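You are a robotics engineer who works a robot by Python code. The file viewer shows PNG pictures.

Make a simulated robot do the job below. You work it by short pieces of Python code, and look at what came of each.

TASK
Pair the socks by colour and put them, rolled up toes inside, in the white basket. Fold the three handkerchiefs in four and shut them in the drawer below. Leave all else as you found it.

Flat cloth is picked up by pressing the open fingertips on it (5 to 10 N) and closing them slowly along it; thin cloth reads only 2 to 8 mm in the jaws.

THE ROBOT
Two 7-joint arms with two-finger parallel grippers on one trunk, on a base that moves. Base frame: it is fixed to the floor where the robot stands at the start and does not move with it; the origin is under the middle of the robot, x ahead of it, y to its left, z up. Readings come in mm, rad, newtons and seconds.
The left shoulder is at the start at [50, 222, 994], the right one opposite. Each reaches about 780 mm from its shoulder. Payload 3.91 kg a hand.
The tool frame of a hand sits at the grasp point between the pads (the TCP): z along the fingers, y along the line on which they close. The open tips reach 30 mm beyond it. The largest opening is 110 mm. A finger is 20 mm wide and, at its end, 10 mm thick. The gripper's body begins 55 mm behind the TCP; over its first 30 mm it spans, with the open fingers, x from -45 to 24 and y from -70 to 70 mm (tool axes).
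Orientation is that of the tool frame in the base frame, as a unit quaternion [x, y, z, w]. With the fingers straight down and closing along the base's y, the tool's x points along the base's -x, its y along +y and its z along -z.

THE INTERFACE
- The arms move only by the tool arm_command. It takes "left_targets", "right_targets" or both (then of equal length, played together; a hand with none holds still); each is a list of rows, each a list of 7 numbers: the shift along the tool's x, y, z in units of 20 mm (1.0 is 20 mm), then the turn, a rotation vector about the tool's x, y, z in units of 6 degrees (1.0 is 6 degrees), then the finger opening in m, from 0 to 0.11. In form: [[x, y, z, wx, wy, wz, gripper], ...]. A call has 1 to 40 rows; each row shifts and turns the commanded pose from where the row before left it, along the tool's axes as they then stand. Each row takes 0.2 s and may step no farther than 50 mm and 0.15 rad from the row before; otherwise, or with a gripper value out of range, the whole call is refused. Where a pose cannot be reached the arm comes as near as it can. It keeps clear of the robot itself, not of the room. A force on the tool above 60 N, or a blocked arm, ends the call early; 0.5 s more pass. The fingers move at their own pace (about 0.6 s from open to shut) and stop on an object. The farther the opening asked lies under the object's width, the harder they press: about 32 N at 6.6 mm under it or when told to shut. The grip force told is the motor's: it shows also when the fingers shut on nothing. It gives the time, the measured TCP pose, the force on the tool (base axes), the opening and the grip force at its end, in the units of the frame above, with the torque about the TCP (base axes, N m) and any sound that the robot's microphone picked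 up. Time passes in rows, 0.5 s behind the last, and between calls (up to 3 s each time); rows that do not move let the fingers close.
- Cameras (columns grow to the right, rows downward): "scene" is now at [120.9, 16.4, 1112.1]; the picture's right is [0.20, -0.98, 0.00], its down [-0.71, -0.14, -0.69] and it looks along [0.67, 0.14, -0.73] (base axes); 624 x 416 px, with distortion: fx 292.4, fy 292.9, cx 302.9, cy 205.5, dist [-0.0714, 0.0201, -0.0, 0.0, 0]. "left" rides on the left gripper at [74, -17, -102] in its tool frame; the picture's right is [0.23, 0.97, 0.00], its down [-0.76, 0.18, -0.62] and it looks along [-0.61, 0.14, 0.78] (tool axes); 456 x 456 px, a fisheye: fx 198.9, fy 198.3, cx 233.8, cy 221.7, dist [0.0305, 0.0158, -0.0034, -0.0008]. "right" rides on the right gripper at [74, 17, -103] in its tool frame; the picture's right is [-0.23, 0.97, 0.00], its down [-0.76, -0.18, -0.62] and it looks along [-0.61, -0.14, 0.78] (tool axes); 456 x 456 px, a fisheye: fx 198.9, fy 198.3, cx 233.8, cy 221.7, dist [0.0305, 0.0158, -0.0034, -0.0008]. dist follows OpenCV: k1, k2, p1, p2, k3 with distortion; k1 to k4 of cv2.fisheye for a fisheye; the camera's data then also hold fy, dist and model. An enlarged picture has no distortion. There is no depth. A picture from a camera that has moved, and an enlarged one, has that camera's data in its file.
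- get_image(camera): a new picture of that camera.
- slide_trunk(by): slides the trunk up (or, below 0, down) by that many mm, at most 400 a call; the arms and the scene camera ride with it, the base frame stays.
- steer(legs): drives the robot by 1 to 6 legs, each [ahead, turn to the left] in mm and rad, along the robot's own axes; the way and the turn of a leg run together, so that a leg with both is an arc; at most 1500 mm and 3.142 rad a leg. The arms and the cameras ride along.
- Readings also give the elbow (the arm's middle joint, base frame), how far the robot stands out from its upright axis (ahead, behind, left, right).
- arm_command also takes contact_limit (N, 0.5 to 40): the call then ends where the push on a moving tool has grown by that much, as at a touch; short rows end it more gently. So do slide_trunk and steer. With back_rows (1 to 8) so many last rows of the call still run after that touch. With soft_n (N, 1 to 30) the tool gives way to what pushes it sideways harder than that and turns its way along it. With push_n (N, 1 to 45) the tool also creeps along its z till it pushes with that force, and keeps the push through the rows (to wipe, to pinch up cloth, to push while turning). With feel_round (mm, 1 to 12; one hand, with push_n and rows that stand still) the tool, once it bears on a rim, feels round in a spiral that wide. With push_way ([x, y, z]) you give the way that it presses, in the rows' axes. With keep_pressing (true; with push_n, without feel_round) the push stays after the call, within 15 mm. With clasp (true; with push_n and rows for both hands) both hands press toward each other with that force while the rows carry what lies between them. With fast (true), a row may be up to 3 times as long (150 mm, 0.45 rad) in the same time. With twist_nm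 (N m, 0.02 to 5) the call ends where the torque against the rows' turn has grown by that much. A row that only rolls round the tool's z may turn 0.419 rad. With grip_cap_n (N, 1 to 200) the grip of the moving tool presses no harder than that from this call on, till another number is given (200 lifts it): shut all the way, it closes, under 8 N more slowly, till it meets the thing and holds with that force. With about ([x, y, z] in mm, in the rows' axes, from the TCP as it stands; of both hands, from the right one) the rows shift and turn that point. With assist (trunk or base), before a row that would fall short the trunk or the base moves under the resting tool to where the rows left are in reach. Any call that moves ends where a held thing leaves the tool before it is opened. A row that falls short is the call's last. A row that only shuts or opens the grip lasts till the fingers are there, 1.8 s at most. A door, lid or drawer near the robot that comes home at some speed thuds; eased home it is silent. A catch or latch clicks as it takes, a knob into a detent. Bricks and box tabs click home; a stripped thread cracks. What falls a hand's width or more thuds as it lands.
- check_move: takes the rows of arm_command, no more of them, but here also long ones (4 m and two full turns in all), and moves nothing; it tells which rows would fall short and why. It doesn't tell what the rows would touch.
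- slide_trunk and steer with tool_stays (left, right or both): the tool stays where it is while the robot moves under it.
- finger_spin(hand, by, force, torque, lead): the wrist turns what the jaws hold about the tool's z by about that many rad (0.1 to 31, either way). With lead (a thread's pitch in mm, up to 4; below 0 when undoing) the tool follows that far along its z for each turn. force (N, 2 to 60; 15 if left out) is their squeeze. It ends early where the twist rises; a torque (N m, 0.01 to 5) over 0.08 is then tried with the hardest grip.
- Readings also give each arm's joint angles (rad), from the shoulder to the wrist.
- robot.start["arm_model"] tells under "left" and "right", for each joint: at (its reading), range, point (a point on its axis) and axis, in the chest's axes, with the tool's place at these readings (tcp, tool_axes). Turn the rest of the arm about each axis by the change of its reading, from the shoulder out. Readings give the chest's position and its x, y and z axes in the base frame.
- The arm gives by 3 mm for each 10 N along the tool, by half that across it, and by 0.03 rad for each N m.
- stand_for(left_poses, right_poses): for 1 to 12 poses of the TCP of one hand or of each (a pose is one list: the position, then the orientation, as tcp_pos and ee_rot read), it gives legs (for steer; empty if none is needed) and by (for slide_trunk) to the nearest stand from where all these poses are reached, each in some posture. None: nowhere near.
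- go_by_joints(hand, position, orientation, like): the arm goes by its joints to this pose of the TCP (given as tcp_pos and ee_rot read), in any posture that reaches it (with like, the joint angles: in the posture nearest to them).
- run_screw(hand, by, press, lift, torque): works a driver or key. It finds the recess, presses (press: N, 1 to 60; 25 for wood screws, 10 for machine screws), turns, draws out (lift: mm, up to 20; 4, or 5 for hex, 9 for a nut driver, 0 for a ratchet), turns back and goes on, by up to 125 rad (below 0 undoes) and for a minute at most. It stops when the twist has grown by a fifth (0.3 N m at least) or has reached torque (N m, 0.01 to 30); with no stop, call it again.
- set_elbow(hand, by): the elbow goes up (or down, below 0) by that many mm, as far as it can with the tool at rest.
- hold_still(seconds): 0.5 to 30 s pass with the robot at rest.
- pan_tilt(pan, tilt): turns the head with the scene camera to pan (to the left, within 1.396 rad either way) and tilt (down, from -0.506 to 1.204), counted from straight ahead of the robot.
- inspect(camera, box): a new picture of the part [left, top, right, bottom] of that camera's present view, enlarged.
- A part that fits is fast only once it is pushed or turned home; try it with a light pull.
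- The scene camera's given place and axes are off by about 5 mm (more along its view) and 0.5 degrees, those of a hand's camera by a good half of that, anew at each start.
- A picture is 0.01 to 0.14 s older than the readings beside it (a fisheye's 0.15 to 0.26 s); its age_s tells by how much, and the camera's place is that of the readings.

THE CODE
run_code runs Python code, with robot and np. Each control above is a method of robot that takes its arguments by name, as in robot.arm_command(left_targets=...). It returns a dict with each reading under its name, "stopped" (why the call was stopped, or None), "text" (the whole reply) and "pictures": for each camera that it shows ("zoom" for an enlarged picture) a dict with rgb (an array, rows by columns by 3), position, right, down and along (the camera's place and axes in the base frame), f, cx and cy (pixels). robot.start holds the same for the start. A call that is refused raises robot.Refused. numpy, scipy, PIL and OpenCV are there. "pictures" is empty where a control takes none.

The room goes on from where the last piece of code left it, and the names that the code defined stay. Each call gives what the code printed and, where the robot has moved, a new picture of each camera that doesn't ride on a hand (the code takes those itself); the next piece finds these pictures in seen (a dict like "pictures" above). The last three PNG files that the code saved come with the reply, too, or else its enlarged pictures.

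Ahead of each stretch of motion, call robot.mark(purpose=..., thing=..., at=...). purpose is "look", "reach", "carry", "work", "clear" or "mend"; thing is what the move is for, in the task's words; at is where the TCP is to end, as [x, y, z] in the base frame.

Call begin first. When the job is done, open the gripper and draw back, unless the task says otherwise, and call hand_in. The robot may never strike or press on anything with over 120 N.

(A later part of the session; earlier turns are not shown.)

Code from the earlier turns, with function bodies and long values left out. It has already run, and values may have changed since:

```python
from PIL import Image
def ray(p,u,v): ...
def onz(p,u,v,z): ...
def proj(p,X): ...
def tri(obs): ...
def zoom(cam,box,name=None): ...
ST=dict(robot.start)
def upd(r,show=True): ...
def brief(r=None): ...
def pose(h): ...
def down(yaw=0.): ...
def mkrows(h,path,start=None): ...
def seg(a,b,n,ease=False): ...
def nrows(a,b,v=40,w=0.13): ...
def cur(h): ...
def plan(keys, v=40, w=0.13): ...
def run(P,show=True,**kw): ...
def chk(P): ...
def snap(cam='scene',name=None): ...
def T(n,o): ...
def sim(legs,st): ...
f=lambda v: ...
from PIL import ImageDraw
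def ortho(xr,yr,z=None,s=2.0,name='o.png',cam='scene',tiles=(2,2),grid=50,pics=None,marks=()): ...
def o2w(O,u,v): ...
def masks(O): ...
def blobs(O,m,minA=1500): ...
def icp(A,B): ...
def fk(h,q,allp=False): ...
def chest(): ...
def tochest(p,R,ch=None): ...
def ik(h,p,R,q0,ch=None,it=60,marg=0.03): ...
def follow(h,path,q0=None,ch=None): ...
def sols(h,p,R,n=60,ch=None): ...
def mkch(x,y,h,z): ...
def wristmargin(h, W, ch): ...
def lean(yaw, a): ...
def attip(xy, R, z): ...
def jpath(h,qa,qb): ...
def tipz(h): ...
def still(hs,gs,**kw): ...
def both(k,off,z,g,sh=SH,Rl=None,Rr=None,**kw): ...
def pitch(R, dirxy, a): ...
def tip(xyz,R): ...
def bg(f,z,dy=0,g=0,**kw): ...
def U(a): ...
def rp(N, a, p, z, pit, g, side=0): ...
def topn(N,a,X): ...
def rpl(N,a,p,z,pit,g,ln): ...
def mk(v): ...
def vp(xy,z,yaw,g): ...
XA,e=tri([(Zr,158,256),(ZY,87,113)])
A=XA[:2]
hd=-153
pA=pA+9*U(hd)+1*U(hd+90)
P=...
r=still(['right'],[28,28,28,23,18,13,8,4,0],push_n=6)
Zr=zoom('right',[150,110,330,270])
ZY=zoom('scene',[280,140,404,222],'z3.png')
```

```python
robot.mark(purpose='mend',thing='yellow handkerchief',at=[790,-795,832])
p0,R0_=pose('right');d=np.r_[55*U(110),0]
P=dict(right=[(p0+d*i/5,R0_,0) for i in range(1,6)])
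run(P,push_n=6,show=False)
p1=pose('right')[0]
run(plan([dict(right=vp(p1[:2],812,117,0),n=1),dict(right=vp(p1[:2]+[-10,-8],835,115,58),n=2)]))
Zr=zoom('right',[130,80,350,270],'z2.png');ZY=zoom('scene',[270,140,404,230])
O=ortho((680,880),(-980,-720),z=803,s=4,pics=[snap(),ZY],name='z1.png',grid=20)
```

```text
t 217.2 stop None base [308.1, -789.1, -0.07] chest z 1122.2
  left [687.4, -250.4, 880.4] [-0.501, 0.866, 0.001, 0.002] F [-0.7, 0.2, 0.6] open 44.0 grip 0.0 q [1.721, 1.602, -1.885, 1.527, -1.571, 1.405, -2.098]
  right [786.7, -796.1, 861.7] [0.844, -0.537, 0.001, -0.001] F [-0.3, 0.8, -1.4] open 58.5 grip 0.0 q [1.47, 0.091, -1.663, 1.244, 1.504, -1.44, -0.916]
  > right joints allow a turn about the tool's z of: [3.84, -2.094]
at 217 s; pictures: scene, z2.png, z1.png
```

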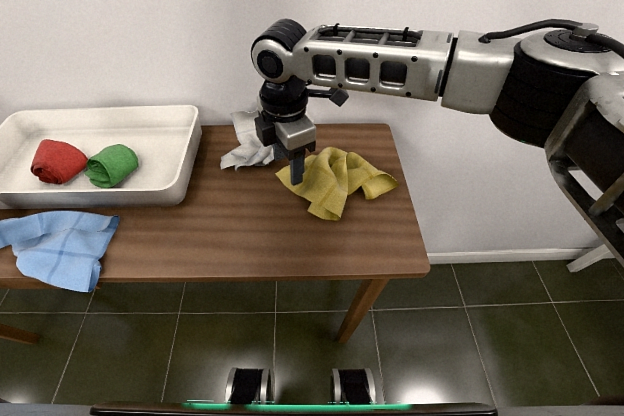

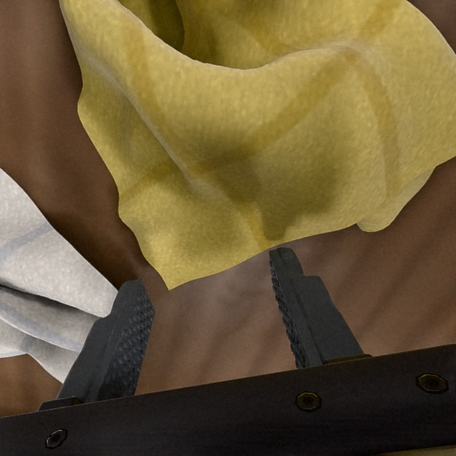

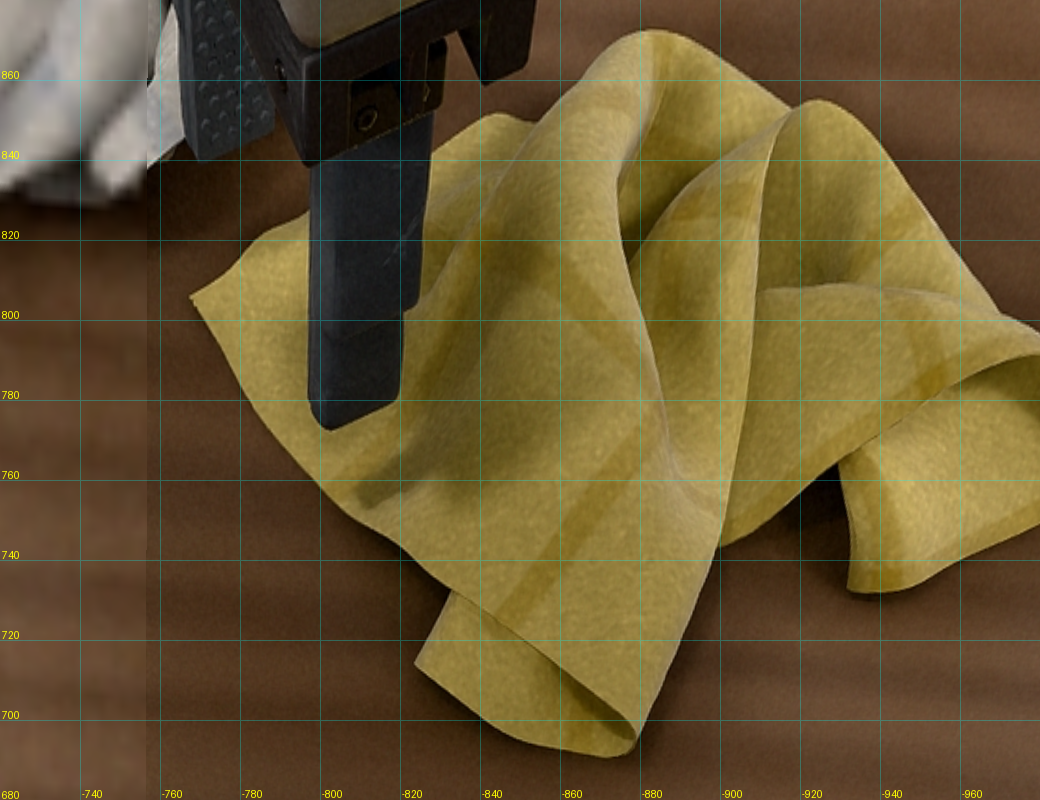

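```python
A=np.array([806,-767.]);hd=-145
pA=A+42*U(hd)+12*U(hd+90)
run(plan([dict(right=vp(pA,816,125,58),n=2),dict(right=vp(pA,802.5,125,58),n=2)]),show=False)
r=still(['right'],[58,58,58,52,46,40,34,28,22,16,10,5,0],push_n=8)
zoom('right',[130,110,330,270],'z2.png');zoom('scene',[270,140,404,230],'z3.png');
```

```text
t 221.4 stop None base [308.1, -789.1, -0.07] chest z 1122.2
  left [687.5, -250.4, 880.4] [-0.501, 0.866, 0.001, 0.002] F [-0.9, 0.0, 0.6] open 44.0 grip 0.1 q [1.719, 1.6, -1.885, 1.525, -1.571, 1.403, -2.098]
  right [778.6, -799.8, 831.1] [0.887, -0.462, -0.002, -0.001] F [-0.2, 1.6, 7.0] open 2.5 grip 32.1 q [1.41, 0.106, -1.684, 1.258, 1.464, -1.396, -1.08]
  > right joints allow a turn about the tool's z of: [4.712, -1.92]
tipz [np.float64(801.1)]
at 221 s; pictures: scene, z2.png, z3.png
```

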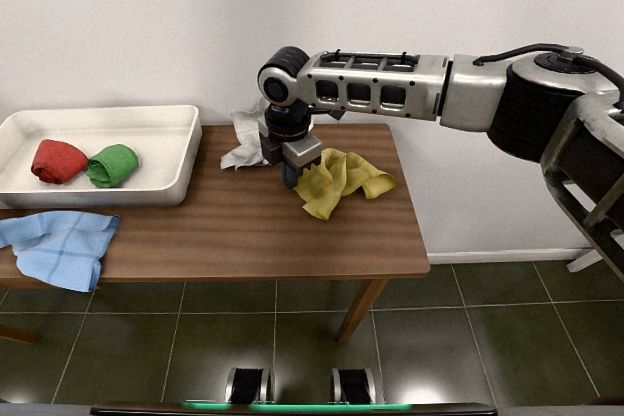

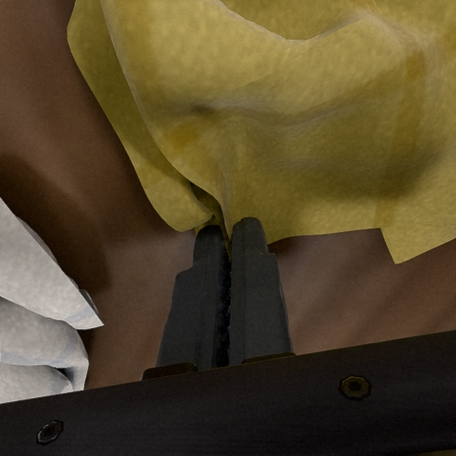

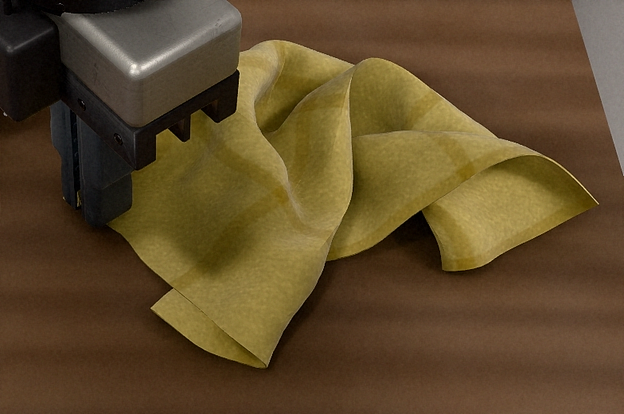

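```python
robot.mark(purpose='reach',thing='yellow handkerchief',at=[715,-815,880])
P=plan([dict(right=vp(pA+[-3,-5],830,120,0),left=vp([690,-300],885,60,50),n=2),dict(right=vp([775,-870],890,75,0),left=vp([695,-500],900,60,56),n=6),dict(right=vp([765,-975],885,20,0),left=vp([705,-760],885,60,56),n=7)],w=0.145)
r=chk(P);assert 'every row' in r['text']
run(P)
LB=snap('left','l.png');Zl=zoom('left',[150,40,350,240],'z2.png');ZY=zoom('scene',[280,130,430,245],'z3.png')
```

```text
CHECK 15 every row is in reach
t 224.9 stop None base [308.1, -789.1, -0.07] chest z 1122.6
  left [706.7, -760.7, 916.8] [-0.501, 0.865, 0.0, -0.004] F [-1.8, -0.2, -0.2] open 55.9 grip 0.0 q [1.667, 0.443, -1.735, 1.843, -1.511, 1.426, -0.635]
  right [764.9, -975.0, 911.6] [-0.176, 0.984, -0.001, -0.002] F [0.2, -0.2, 0.1] open 2.5 grip 32.3 q [1.524, 0.653, -1.574, 1.656, 1.531, -1.545, 0.581]
  > left joints allow a turn about the tool's z of: [2.269, -3.665]
  > right joints allow a turn about the tool's z of: [2.443, -3.491]
at 225 s; pictures: scene, l.png, z2.png, z3.png
```

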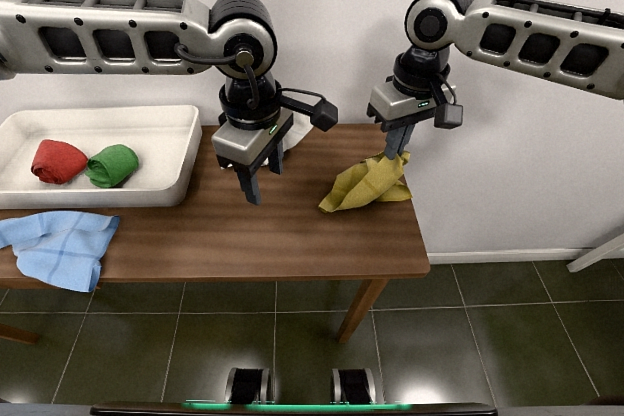

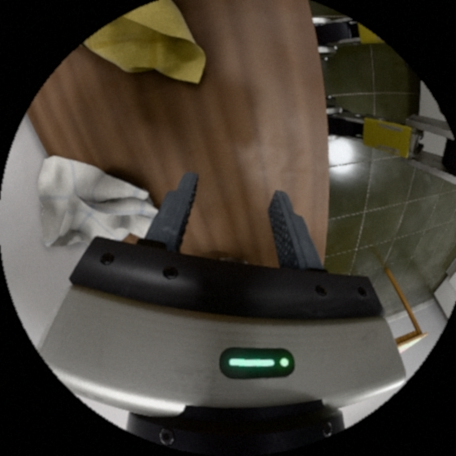

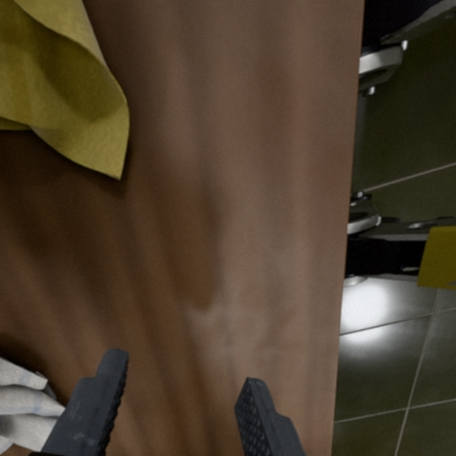

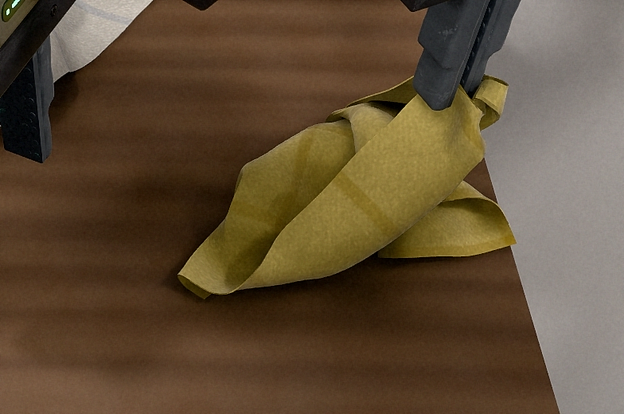

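```python
T('C fold',[(Zl,121,179),(ZY,177,275)])
T('crease end',[(Zl,30,128),(ZY,228,210)])
T('hem pt',[(Zl,128,105),(ZY,240,290)])
Z2_=zoom('scene',[312,180,362,222],'z3.png');Zl2=zoom('left',[140,30,230,100],'z2.png')
O=ortho((680,820),(-960,-810),z=806,s=5,pics=[snap(),ZY,Z2_],name='z1.png',grid=20)
```

```text
C fold [ 715. -844.  812.] [array([1.3, 4.5]), array([ 3.8, -0.1])]
crease end [ 747. -873.  822.] [array([3.1, 5.5]), array([ 3.8, -1. ])]
hem pt [ 701. -870.  818.] [array([-0.7, -2.4]), array([-1.7,  0.3])]
at 225 s; pictures: z3.png, z2.png, z1.png
```

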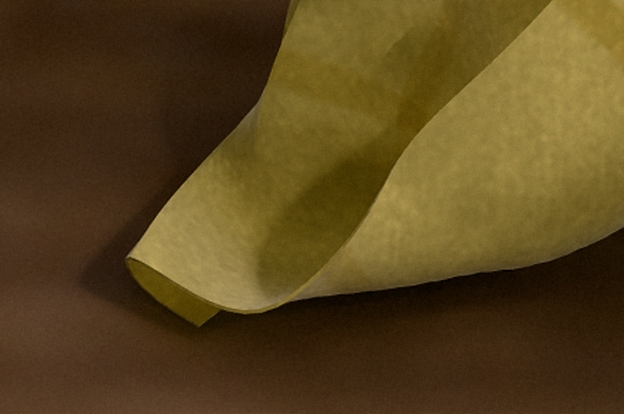

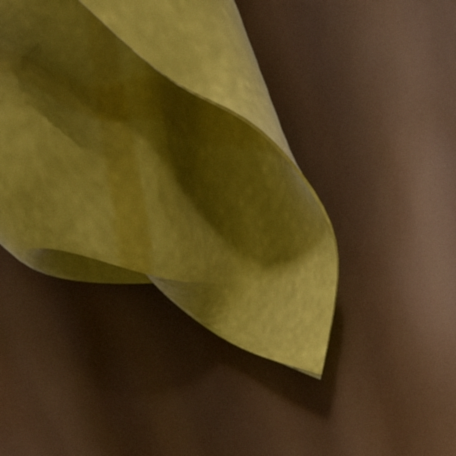

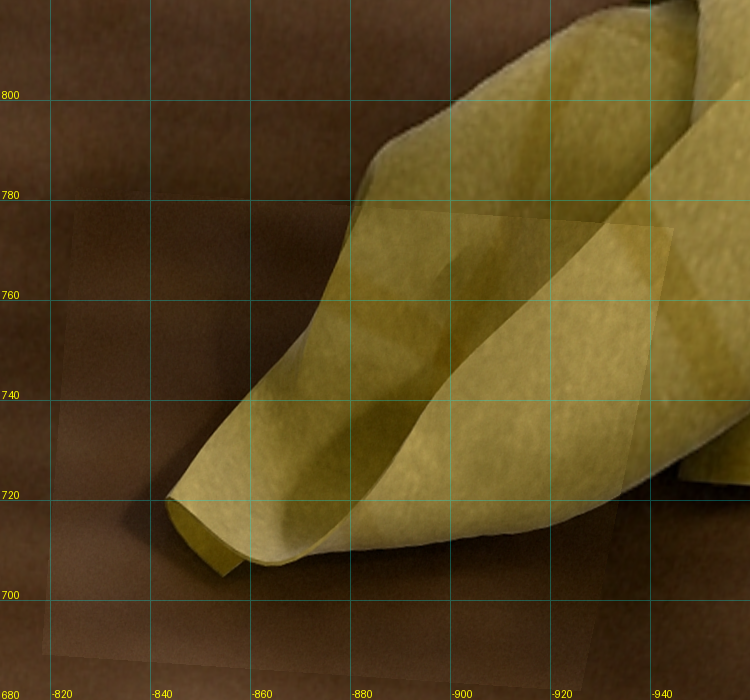

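```python
pC=np.array([716,-844.])+13*U(-40)+4*U(-130)
Rc=lean(-40,12)
P=plan([dict(left=(attip(pC+[-8,15],lean(0,8),860),lean(0,8),40),n=8),dict(left=(attip(pC,Rc,830),Rc,36),n=5),dict(left=(attip(pC,Rc,802.5),Rc,36),n=2)],w=0.145)
r=chk(P);assert 'every row' in r['text']
run(P,show=False)
zoom('left',[150,110,330,270],'z1.png')
r=still(['left'],[36,36,30,24,18,12,6,0],push_n=6)
zoom('left',[150,110,330,270],'z2.png');
```

```text
CHECK 15 every row is in reach
t 231.0 stop None base [308.1, -789.1, -0.07] chest z 1122.7
  left [719.2, -852.4, 832.5] [0.341, 0.934, -0.037, 0.101] F [-1.7, -0.9, 5.2] open 2.0 grip 32.1 q [1.538, 0.19, -1.878, 1.681, -1.822, 1.129, -2.201]
  right [764.2, -975.5, 911.4] [-0.176, 0.984, -0.001, -0.001] F [-0.2, -0.8, 0.3] open 2.5 grip 32.1 q [1.524, 0.654, -1.576, 1.658, 1.531, -1.543, 0.581]
  > left joints allow a turn about the tool's z of: [0.698, -5.934]
tipz [np.float64(801.3)]
at 231 s; pictures: scene, z1.png, z2.png
```

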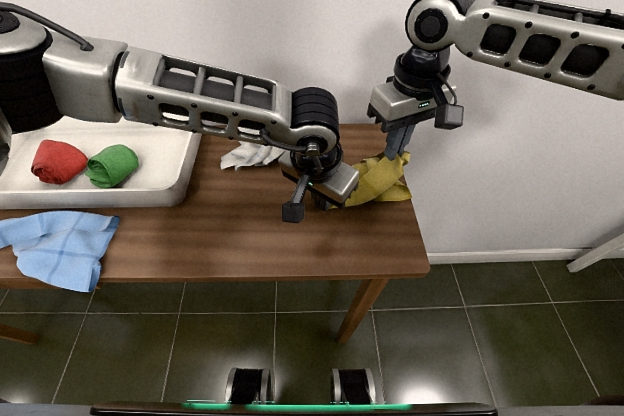

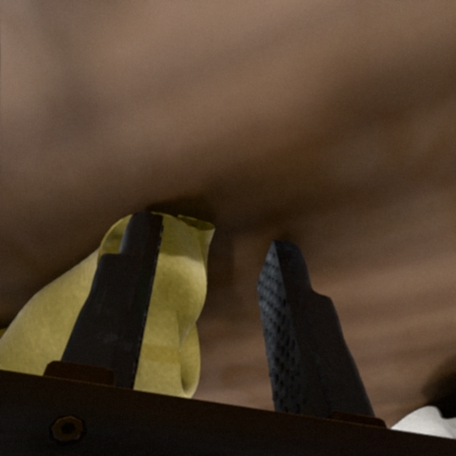

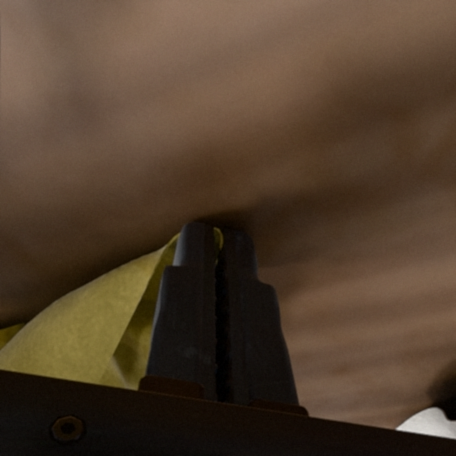

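```python
TH=-2.9  # table heading, degrees
ex=U(TH);ey=U(TH+90)
def two(c,half,z,pit=0,g=0,yaw=0,**kw):
    R=pitch(down(TH+yaw),ex,pit);c=np.array(c,float)
    return dict(left=(tip([*(c+half*ey),z],R),R,g),right=(tip([*(c-half*ey),z],R),R,g),**kw)
robot.mark(purpose='work',thing='yellow handkerchief',at=[640,-885,1120])
P=plan([dict(left=(attip(pC+[-3,8],lean(-34,10),835),lean(-34,10),0),right=vp([760,-980],900,14,0),n=2),dict(left=vp([700,-800],940,-14,0),right=vp([725,-965],950,4,0),n=4),two([650,-810],86,1100,n=6)])
r=chk(P);assert 'every row' in r['text']
run(P)
zoom('scene',[170,20,470,320],'z1.png');snap('left','l.png');snap('right','r.png');
```

```text
CHECK 12 every row is in reach
t 233.9 stop None base [308.1, -789.1, -0.07] chest z 1121.4
  left [652.9, -727.3, 1128.7] [0.025, 1.0, -0.004, 0.0] F [-1.2, -10.4, -0.2] open 2.0 grip 31.7 q [2.08, 0.546, -1.47, 1.883, -1.033, 1.761, -1.709]
  right [645.7, -892.3, 1130.3] [0.03, 1.0, 0.006, 0.002] F [2.2, 10.5, -0.3] open 2.5 grip 32.0 q [2.04, 0.531, -1.424, 1.864, 2.08, -1.789, 1.415]
  > left joints allow a turn about the tool's z of: [1.396, -5.411]
  > right joints allow a turn about the tool's z of: [2.269, -4.363]
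at 235 s; pictures: scene, z1.png, l.png, r.png
```

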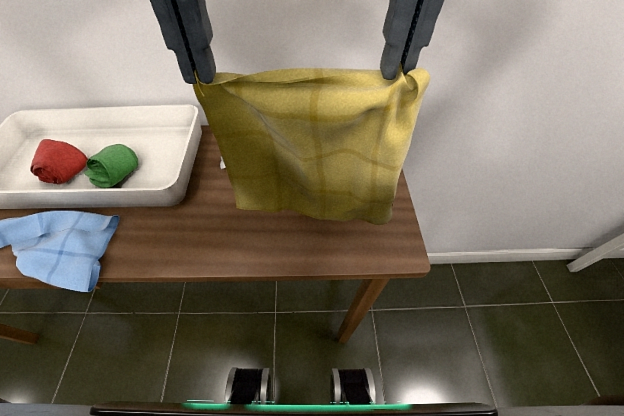

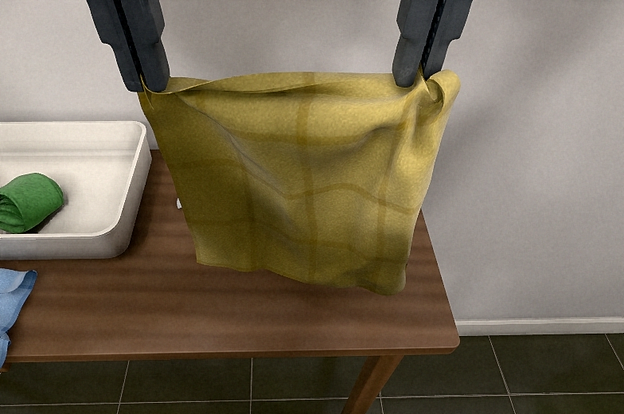

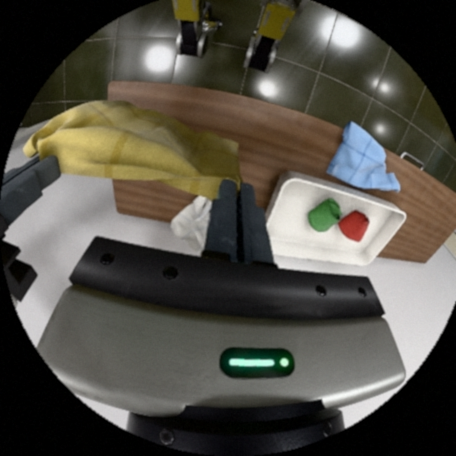

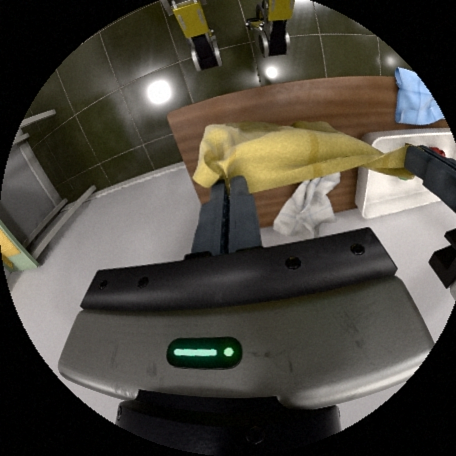

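```python
Sx=snap();Lx=snap('left');Rx=snap('right')
def onx(p,u,v,x):
    d=ray(p,u,v);return p['position']+d*(x-p['position'][0])/d[0]
for x in(640,660,680):print(x,[np.round(onx(Sx,*uv,x)) for uv in[(236,208),(388,223),(316,218),(210,140),(316,90),(316,158),(318,196)]])
T('BL',[(Sx,236,208),(Lx,238,141)])
T('BR',[(Sx,389,222),(Rx,207,125)])
```

```text
640 [array([ 640., -725.,  925.]), array([ 640., -936.,  866.]), array([ 640., -829.,  891.]), array([ 640., -721., 1039.]), array([ 640., -822., 1087.]), array([ 640., -825., 1007.]), array([ 640., -830.,  941.])]
660 [array([ 660., -719.,  897.]), array([ 660., -949.,  833.]), array([ 660., -832.,  860.]), array([ 660., -715., 1022.]), array([ 660., -824., 1074.]), array([ 660., -827.,  987.]), array([ 660., -833.,  914.])]
680 [array([ 680., -713.,  869.]), array([ 680., -962.,  800.]), array([ 680., -835.,  829.]), array([ 680., -708., 1004.]), array([ 680., -827., 1062.]), array([ 680., -830.,  966.]), array([ 680., -836.,  888.])]
BL [ 671. -717.  883.] [array([ 0.6, -0.2]), array([ 0.5, -0.1])]
BR [ 623. -927.  896.] [array([0.9, 0.2]), array([0.7, 0.1])]
at 237 s; pictures: none, as the robot has not moved
```

```python
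HS=79.5
P=plan([two([590,-820],HS,1050,-12,n=3),two([562,-825],HS,990,-18,n=2),two([566,-825],HS,930,-15,n=2),two([620,-828],HS,880,-5,n=2),two([720,-833],HS,845,10,n=4),two([800,-837],HS,830,18,n=4)])
r=chk(P);assert 'every row' in r['text']
run(P)
O=ortho((560,900),(-1020,-660),z=802,s=2.5,tiles=(2,2),name='z1.png');snap('left','l.png');snap('right','r.png');
```

```text
CHECK 17 every row is in reach
t 241.1 stop None base [308.1, -789.1, -0.07] chest z 1122.6
  left [795.6, -753.8, 858.3] [0.025, 0.988, -0.006, 0.154] F [-2.7, -9.0, -1.5] open 2.0 grip 31.7 q [1.623, 0.41, -1.911, 1.702, -1.885, 1.178, -1.726]
  right [786.1, -917.4, 859.3] [0.02, 0.987, -0.002, 0.157] F [1.2, 8.4, -0.8] open 2.5 grip 32.1 q [1.557, 0.525, -1.827, 1.751, 1.197, -1.213, 1.3]
  > left joints allow a turn about the tool's z of: [1.222, -5.411]
  > right joints allow a turn about the tool's z of: [1.745, -4.363]
at 242 s; pictures: scene, z1.png, l.png, r.png
```

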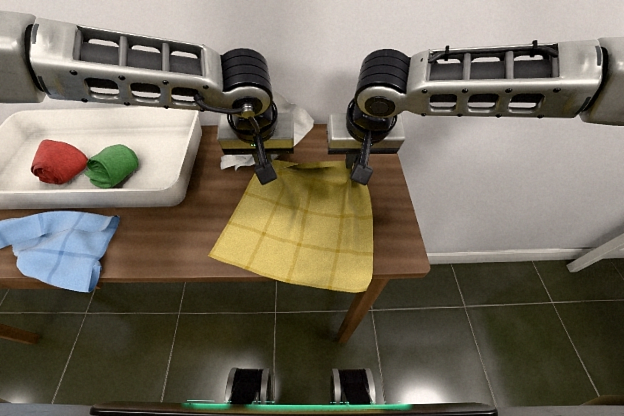

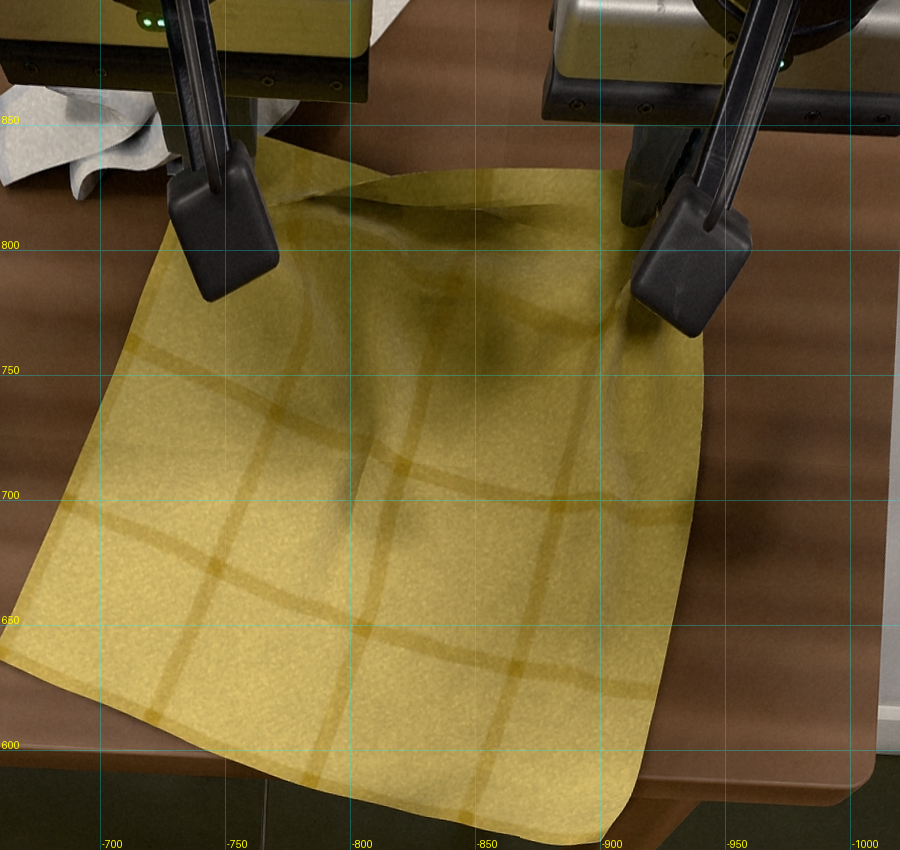

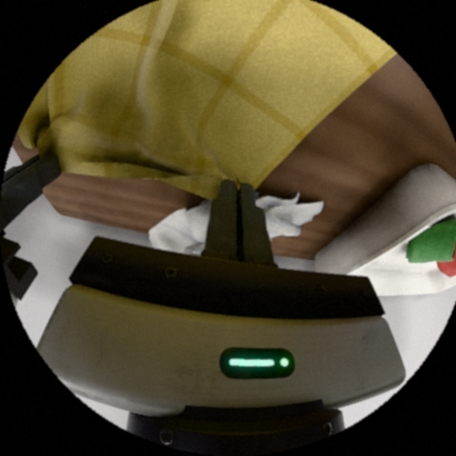

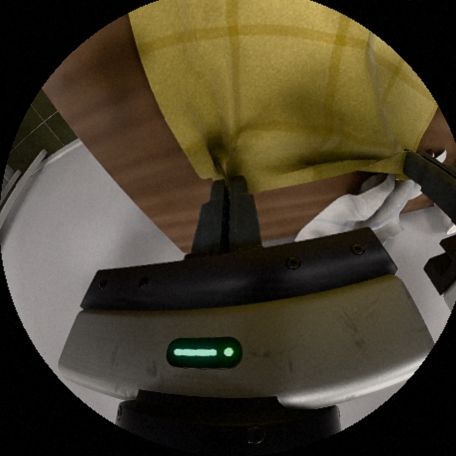

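```python
Ry=lambda yaw,p:pitch(down(yaw),U(yaw),p)
def hp(xy,z,yaw,p,g):
    R=Ry(yaw,p);return (tip([xy[0],xy[1],z],R),R,g)
P=plan([dict(left=hp([803,-760],815,0,8,0),right=hp([822,-918],818,0,10,0),n=2),dict(left=hp([803,-760],806,0,3,0),right=hp([830,-916],804,0,3,0),n=2),
        dict(left=hp([804,-750],806,0,3,26),right=hp([829,-945],803,0,3,60),n=5),dict(left=hp([795,-742],850,15,0,40),right=hp([820,-950],850,15,0,60),n=3),
        dict(left=hp([760,-690],885,50,0,58),right=hp([750,-985],885,50,0,58),n=5)])
r=chk(P);assert 'every row' in r['text']
run(P)
O=ortho((560,900),(-1020,-660),z=802,s=2.5,tiles=(2,2),name='z1.png',grid=20)
```

```text
CHECK 17 every row is in reach
t 245.5 stop None base [308.1, -789.1, -0.07] chest z 1122.2
  left [760.7, -687.8, 915.2] [-0.423, 0.906, 0.006, 0.004] F [-1.7, -1.2, -1.1] open 58.0 grip 0.1 q [1.721, 0.602, -1.82, 1.747, -1.484, 1.4, -1.077]
  right [750.8, -988.1, 914.8] [-0.422, 0.907, -0.008, -0.004] F [-0.2, 0.2, 0.0] open 59.8 grip 0.0 q [1.642, 0.703, -1.723, 1.73, 1.599, -1.473, 0.08]
  > left joints allow a turn about the tool's z of: [1.92, -4.014]
  > right joints allow a turn about the tool's z of: [2.967, -2.967]
at 245 s; pictures: scene, z1.png
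```

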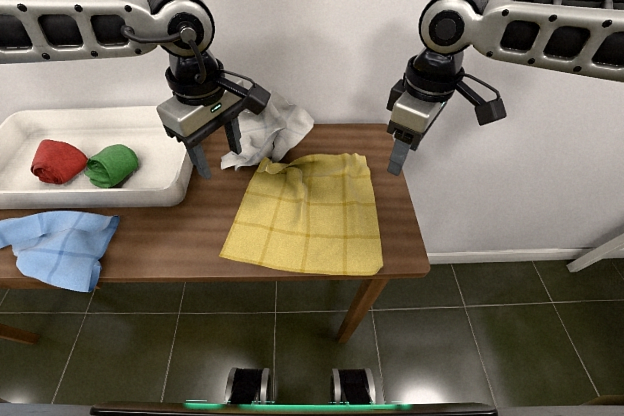

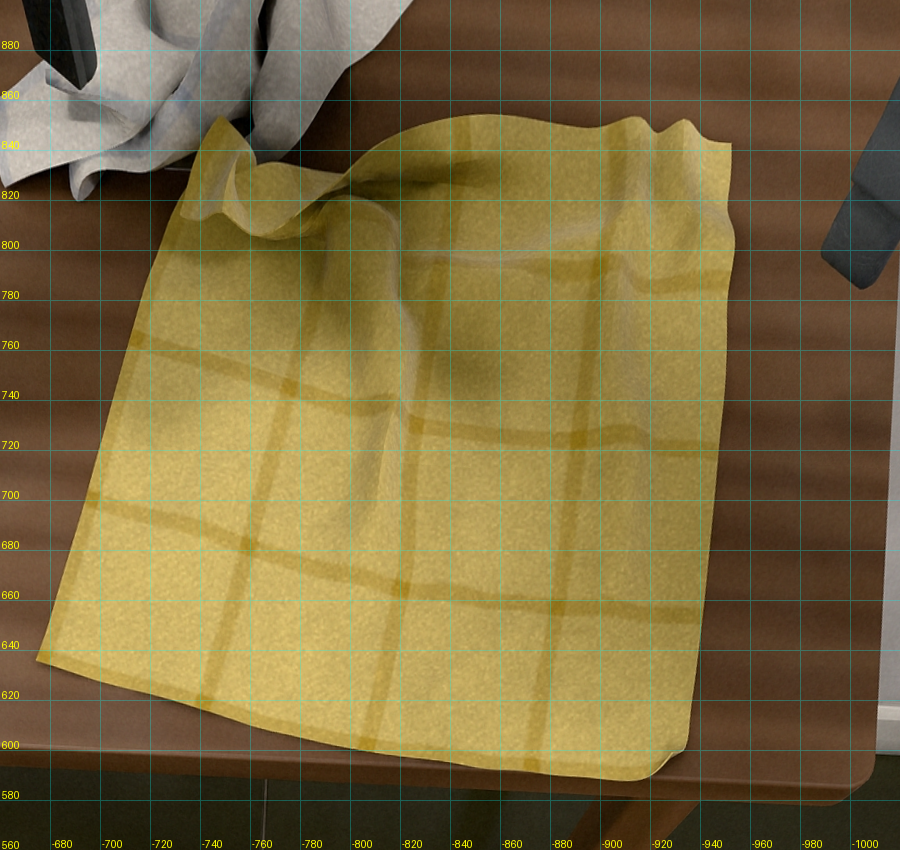

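```python
mL=np.array([756,-722.7]);mR=np.array([714,-933.5])
robot.mark(purpose='reach',thing='yellow handkerchief',at=[714,-933,832])
run(plan([dict(left=vp(mL,830,73,58),right=vp(mR,830,86,58),n=5)]),show=False)
mk_=lambda c,a:[c+p*U(a)+s*U(a+90) for p in(-34,0,34) for s in(-10,10)]
O=ortho((690,830),(-800,-670),z=801.5,s=4,pics=[snap('left'),zoom('left',[130,80,340,270])],name='z1.png',grid=20,marks=mk_(mL,-17))
O=ortho((650,790),(-990,-860),z=801.5,s=4,pics=[snap('right'),zoom('right',[130,80,340,270])],name='z2.png',grid=20,marks=mk_(mR,-4))
```

```text
at 247 s; pictures: scene, z1.png, z2.png
```

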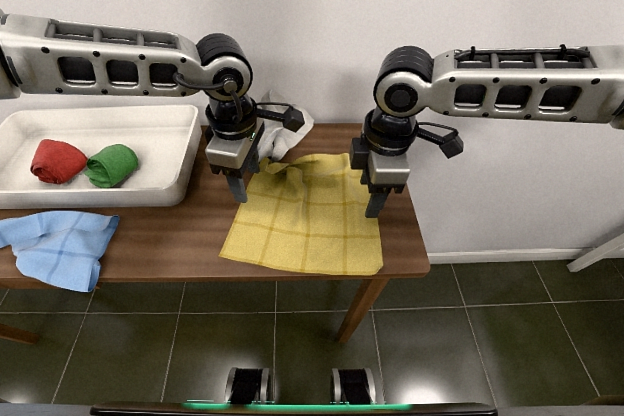

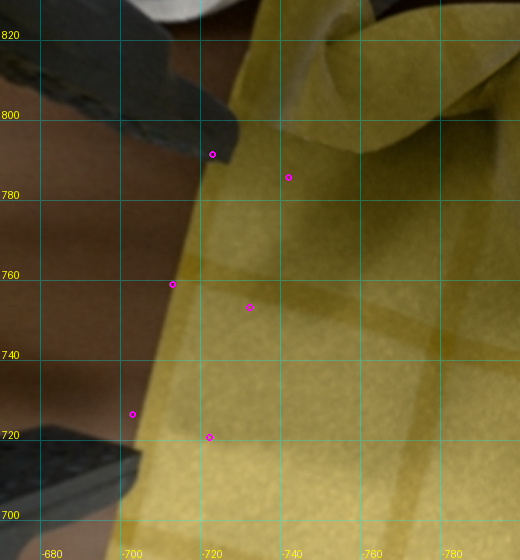

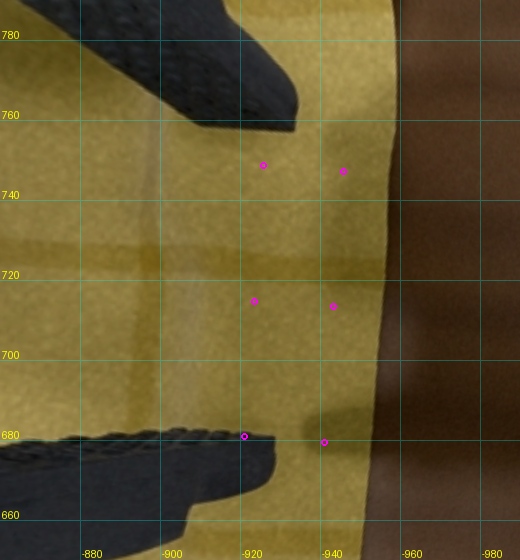

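```python
def fingers(h):
    p,R=pose(h);o=ST[h+'_opening']/2;L=[]
    for s in(-1,1):
        c=[p+R.apply([x,s*y,30]) for x,y in[(10,o),(10,o+10),(-10,o+10),(-10,o),(10,o)]]
        L+=[c,[p+R.apply([10,s*o,z]) for z in(30,0)],[p+R.apply([-10,s*o,z]) for z in(30,0)]]
    return L
def overlay(pic,lines,name,sc=2):
    im=Image.fromarray(pic['rgb']);im=im.resize((im.width*sc,im.height*sc),Image.LANCZOS);d=ImageDraw.Draw(im)
    for l in lines: d.line([tuple((x+.5)*sc) for x in proj(pic,l)],fill=(255,0,255),width=1)
    im.save(name)
overlay(zoom('right',[160,150,310,260]),fingers('right'),'z1.png')
overlay(zoom('left',[160,150,310,260]),fingers('left'),'z2.png')
overlay(zoom('scene',[210,150,410,240]),fingers('left')+fingers('right'),'z3.png')
```

```text
at 247 s; pictures: z1.png, z2.png, z3.png
```

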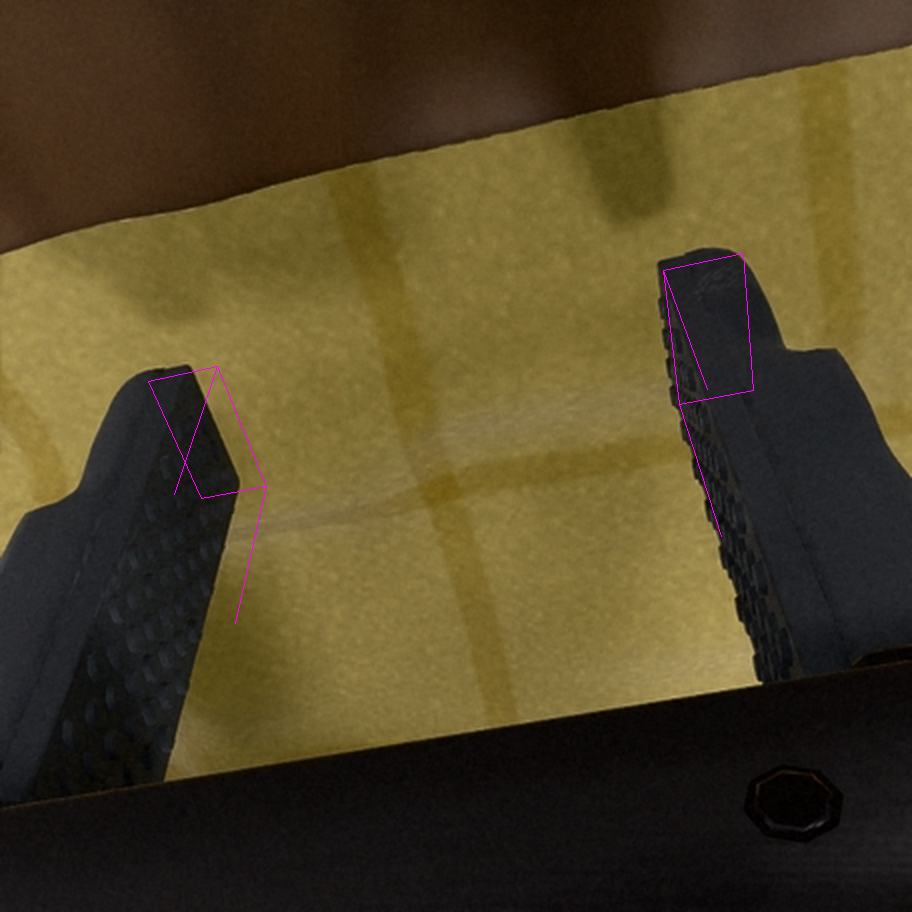

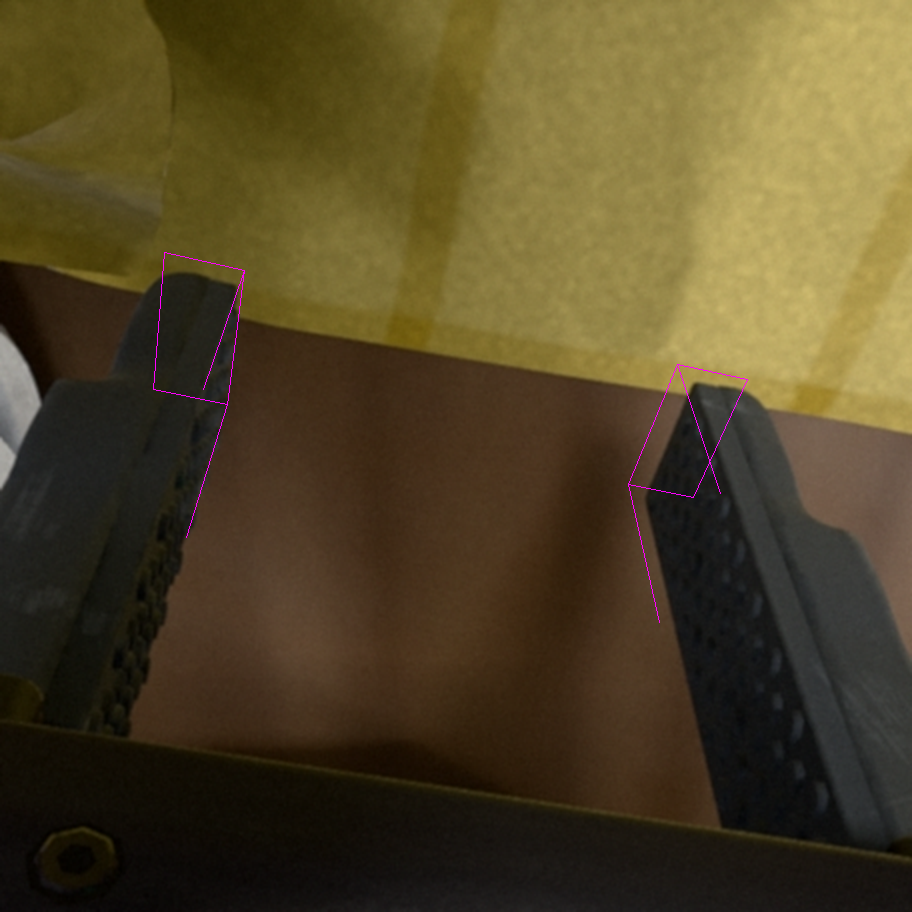

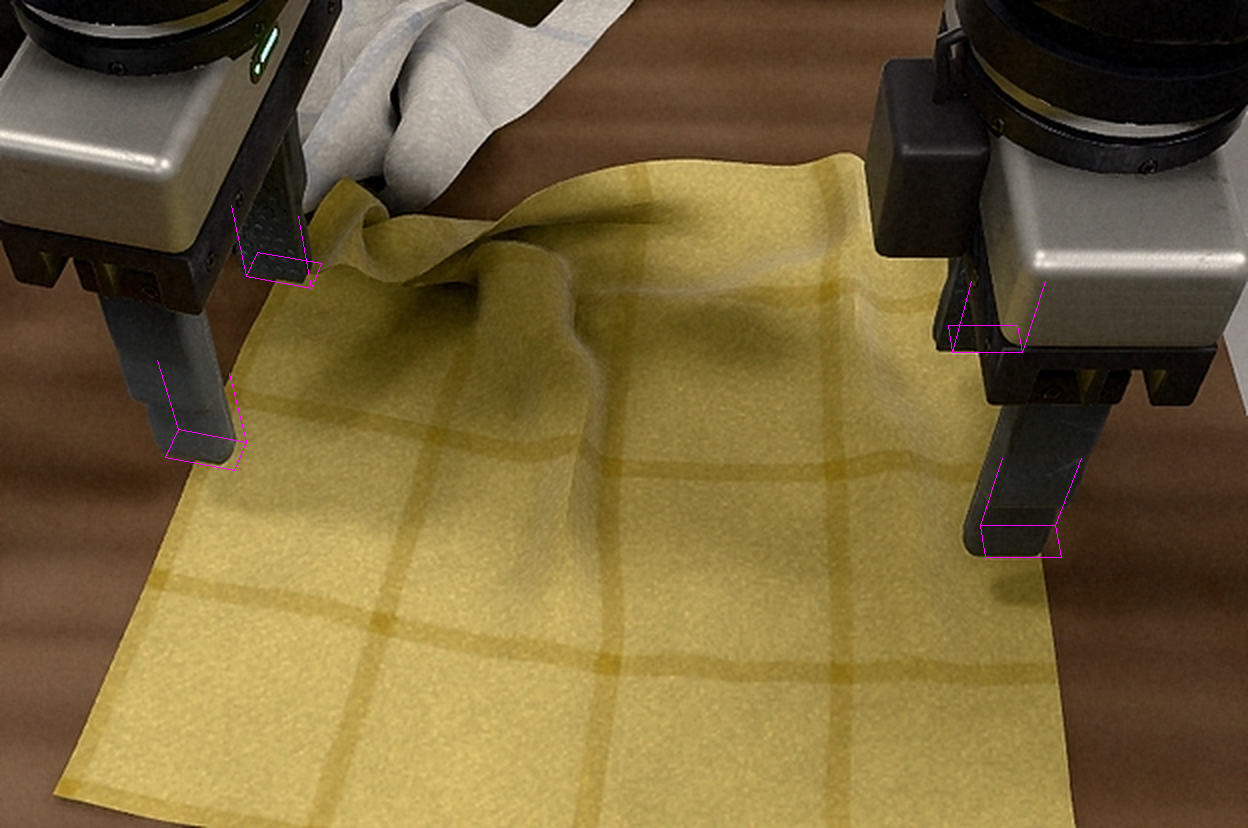

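```python
_snap0,_zoom0=snap,zoom
def _fix(cam,p):
    if cam=='scene': p['position']=p['position']-4*chest()[1][:,1]
    return p
def snap(cam='scene',name=None): return _fix(cam,_snap0(cam,name))
def zoom(cam,box,name=None): return _fix(cam,_zoom0(cam,box,name))
mL=np.array([755.5,-728.]);mR=np.array([714.5,-940.])
run(plan([dict(left=vp(mL,802.5,73,58),right=vp(mR,802.5,86,58),n=2)]),show=False)
robot.mark(purpose='work',thing='yellow handkerchief',at=[725,-925,850])
CL=[58,58,58,52,46,40,34,28,22,16,10,5,0]
r=still(['left','right'],CL,push_n=8)
zoom('right',[130,110,330,270],'z2.png');zoom('left',[130,110,330,270],'z1.png');
```

```text
t 250.7 stop None base [308.1, -789.2, -0.07] chest z 1121.5
  left [755.5, -727.9, 831.2] [-0.593, 0.805, -0.003, 0.002] F [-2.0, -0.9, 9.0] open 2.5 grip 32.2 q [1.576, 0.457, -1.911, 1.653, -1.599, 1.23, -0.604]
  right [715.2, -939.6, 831.1] [-0.681, 0.733, 0.0, 0.002] F [-0.5, 0.6, 7.1] open 2.5 grip 31.5 q [1.492, 0.614, -1.81, 1.808, 1.438, -1.309, -0.349]
  > left joints allow a turn about the tool's z of: [2.269, -3.491]
  > right joints allow a turn about the tool's z of: [3.316, -2.618]
tipz [np.float64(801.2), np.float64(801.1)]
at 251 s; pictures: scene, z2.png, z1.png
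```

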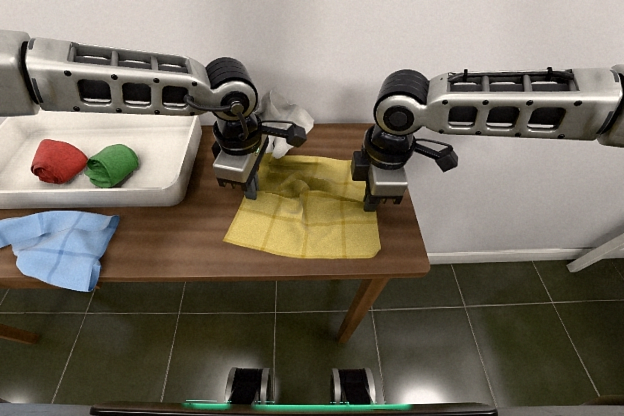

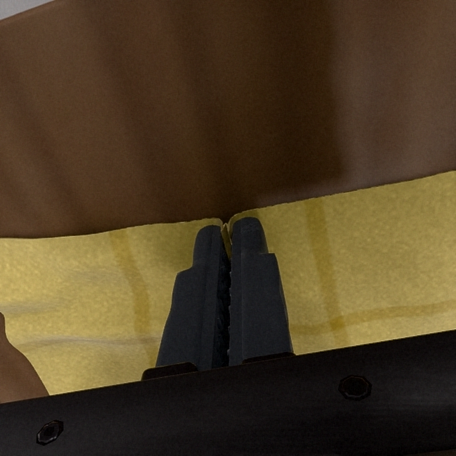

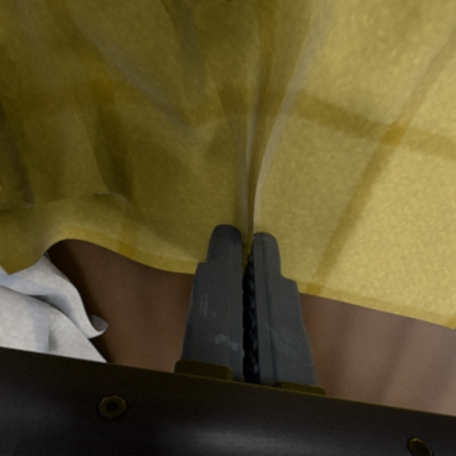

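```python
def twoY(c,half,z,pit=0,g=0,th=None,**kw):
    th=TH if th is None else th
    R=pitch(down(th+90),U(th),pit);c=np.array(c,float);e=U(th+90)
    return dict(left=(tip([*(c+half*e),z],R),R,g),right=(tip([*(c-half*e),z],R),R,g),**kw)
P=plan([twoY([728,-833],110,830,0,0,-10,n=2),twoY([690,-825],113,900,0,0,-6,n=3),twoY([630,-815],114,940,0,0,n=3)])
r=chk(P);assert 'every row' in r['text']
run(P)
zoom('scene',[190,140,440,310],'z1.png');snap('left','l.png');snap('right','r.png');
```

```text
CHECK 8 every row is in reach
t 252.8 stop None base [308.1, -789.2, -0.07] chest z 1122.1
  left [636.2, -701.0, 965.3] [-0.69, 0.724, 0.001, -0.001] F [-1.6, -0.5, 0.9] open 2.5 grip 32.2 q [1.876, 0.675, -1.765, 2.217, -1.375, 1.429, -0.047]
  right [625.1, -929.3, 966.7] [-0.689, 0.725, 0.002, -0.003] F [0.5, -0.5, -0.3] open 2.4 grip 32.3 q [1.752, 0.723, -1.632, 2.211, 1.723, -1.539, -0.106]
  > left joints allow a turn about the tool's z of: [2.967, -3.491]
  > right joints allow a turn about the tool's z of: [3.142, -2.793]
at 254 s; pictures: scene, z1.png, l.png, r.png
```

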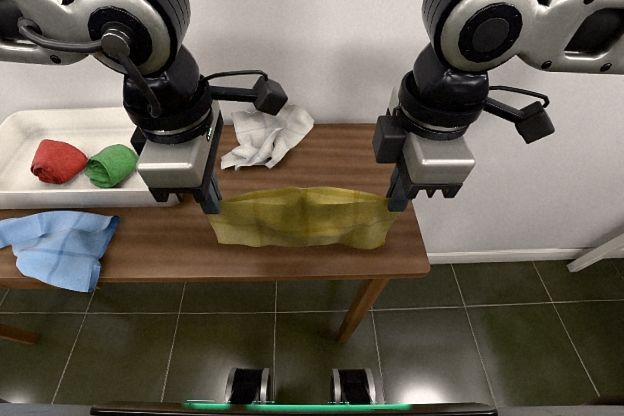

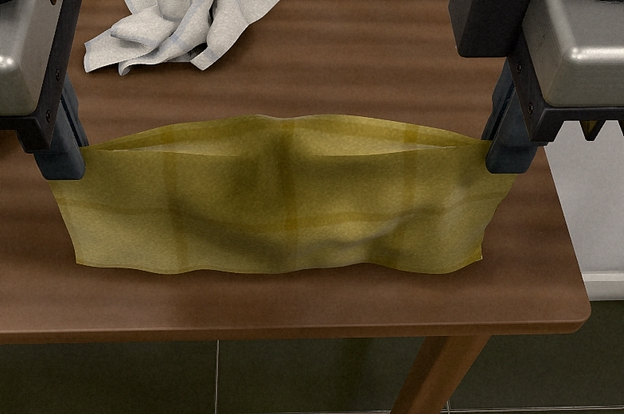

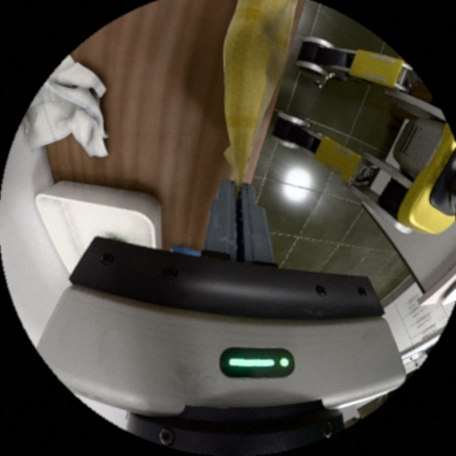

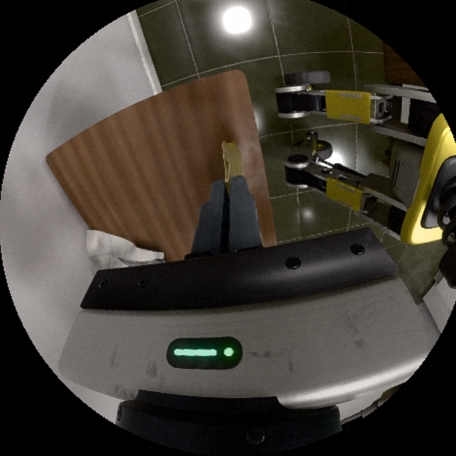

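```python
H2=116.5
P=plan([twoY([585,-815],H2,925,-8,n=2),twoY([578,-815],H2,888,-12,n=2),twoY([625,-817],H2,872,-18,n=2),twoY([690,-820],H2,842,-28,n=3),twoY([730,-822],H2,818,-35,n=2)])
r=chk(P);assert 'every row' in r['text']
run(P)
zoom('scene',[190,160,440,310],'z1.png');zoom('right',[150,90,330,270],'z2.png');snap('left','l.png');
```

```text
CHECK 11 every row is in reach
t 257.0 stop None base [308.1, -789.2, -0.07] chest z 1122.0
  left [752.5, -706.6, 842.9] [-0.654, 0.694, 0.218, -0.207] F [0.7, 0.2, 1.6] open 2.5 grip 31.9 q [1.461, 0.298, -1.833, 1.068, -1.1, 1.707, -0.82]
  right [740.8, -938.8, 842.8] [-0.658, 0.691, 0.215, -0.207] F [-2.2, -0.5, 0.7] open 2.5 grip 31.8 q [1.405, 0.312, -1.719, 1.052, 1.929, -1.778, -0.843]
  > left joints allow a turn about the tool's z of: [2.094, -4.014]
  > right joints allow a turn about the tool's z of: [4.014, -2.094]
at 257 s; pictures: scene, z1.png, z2.png, l.png
```

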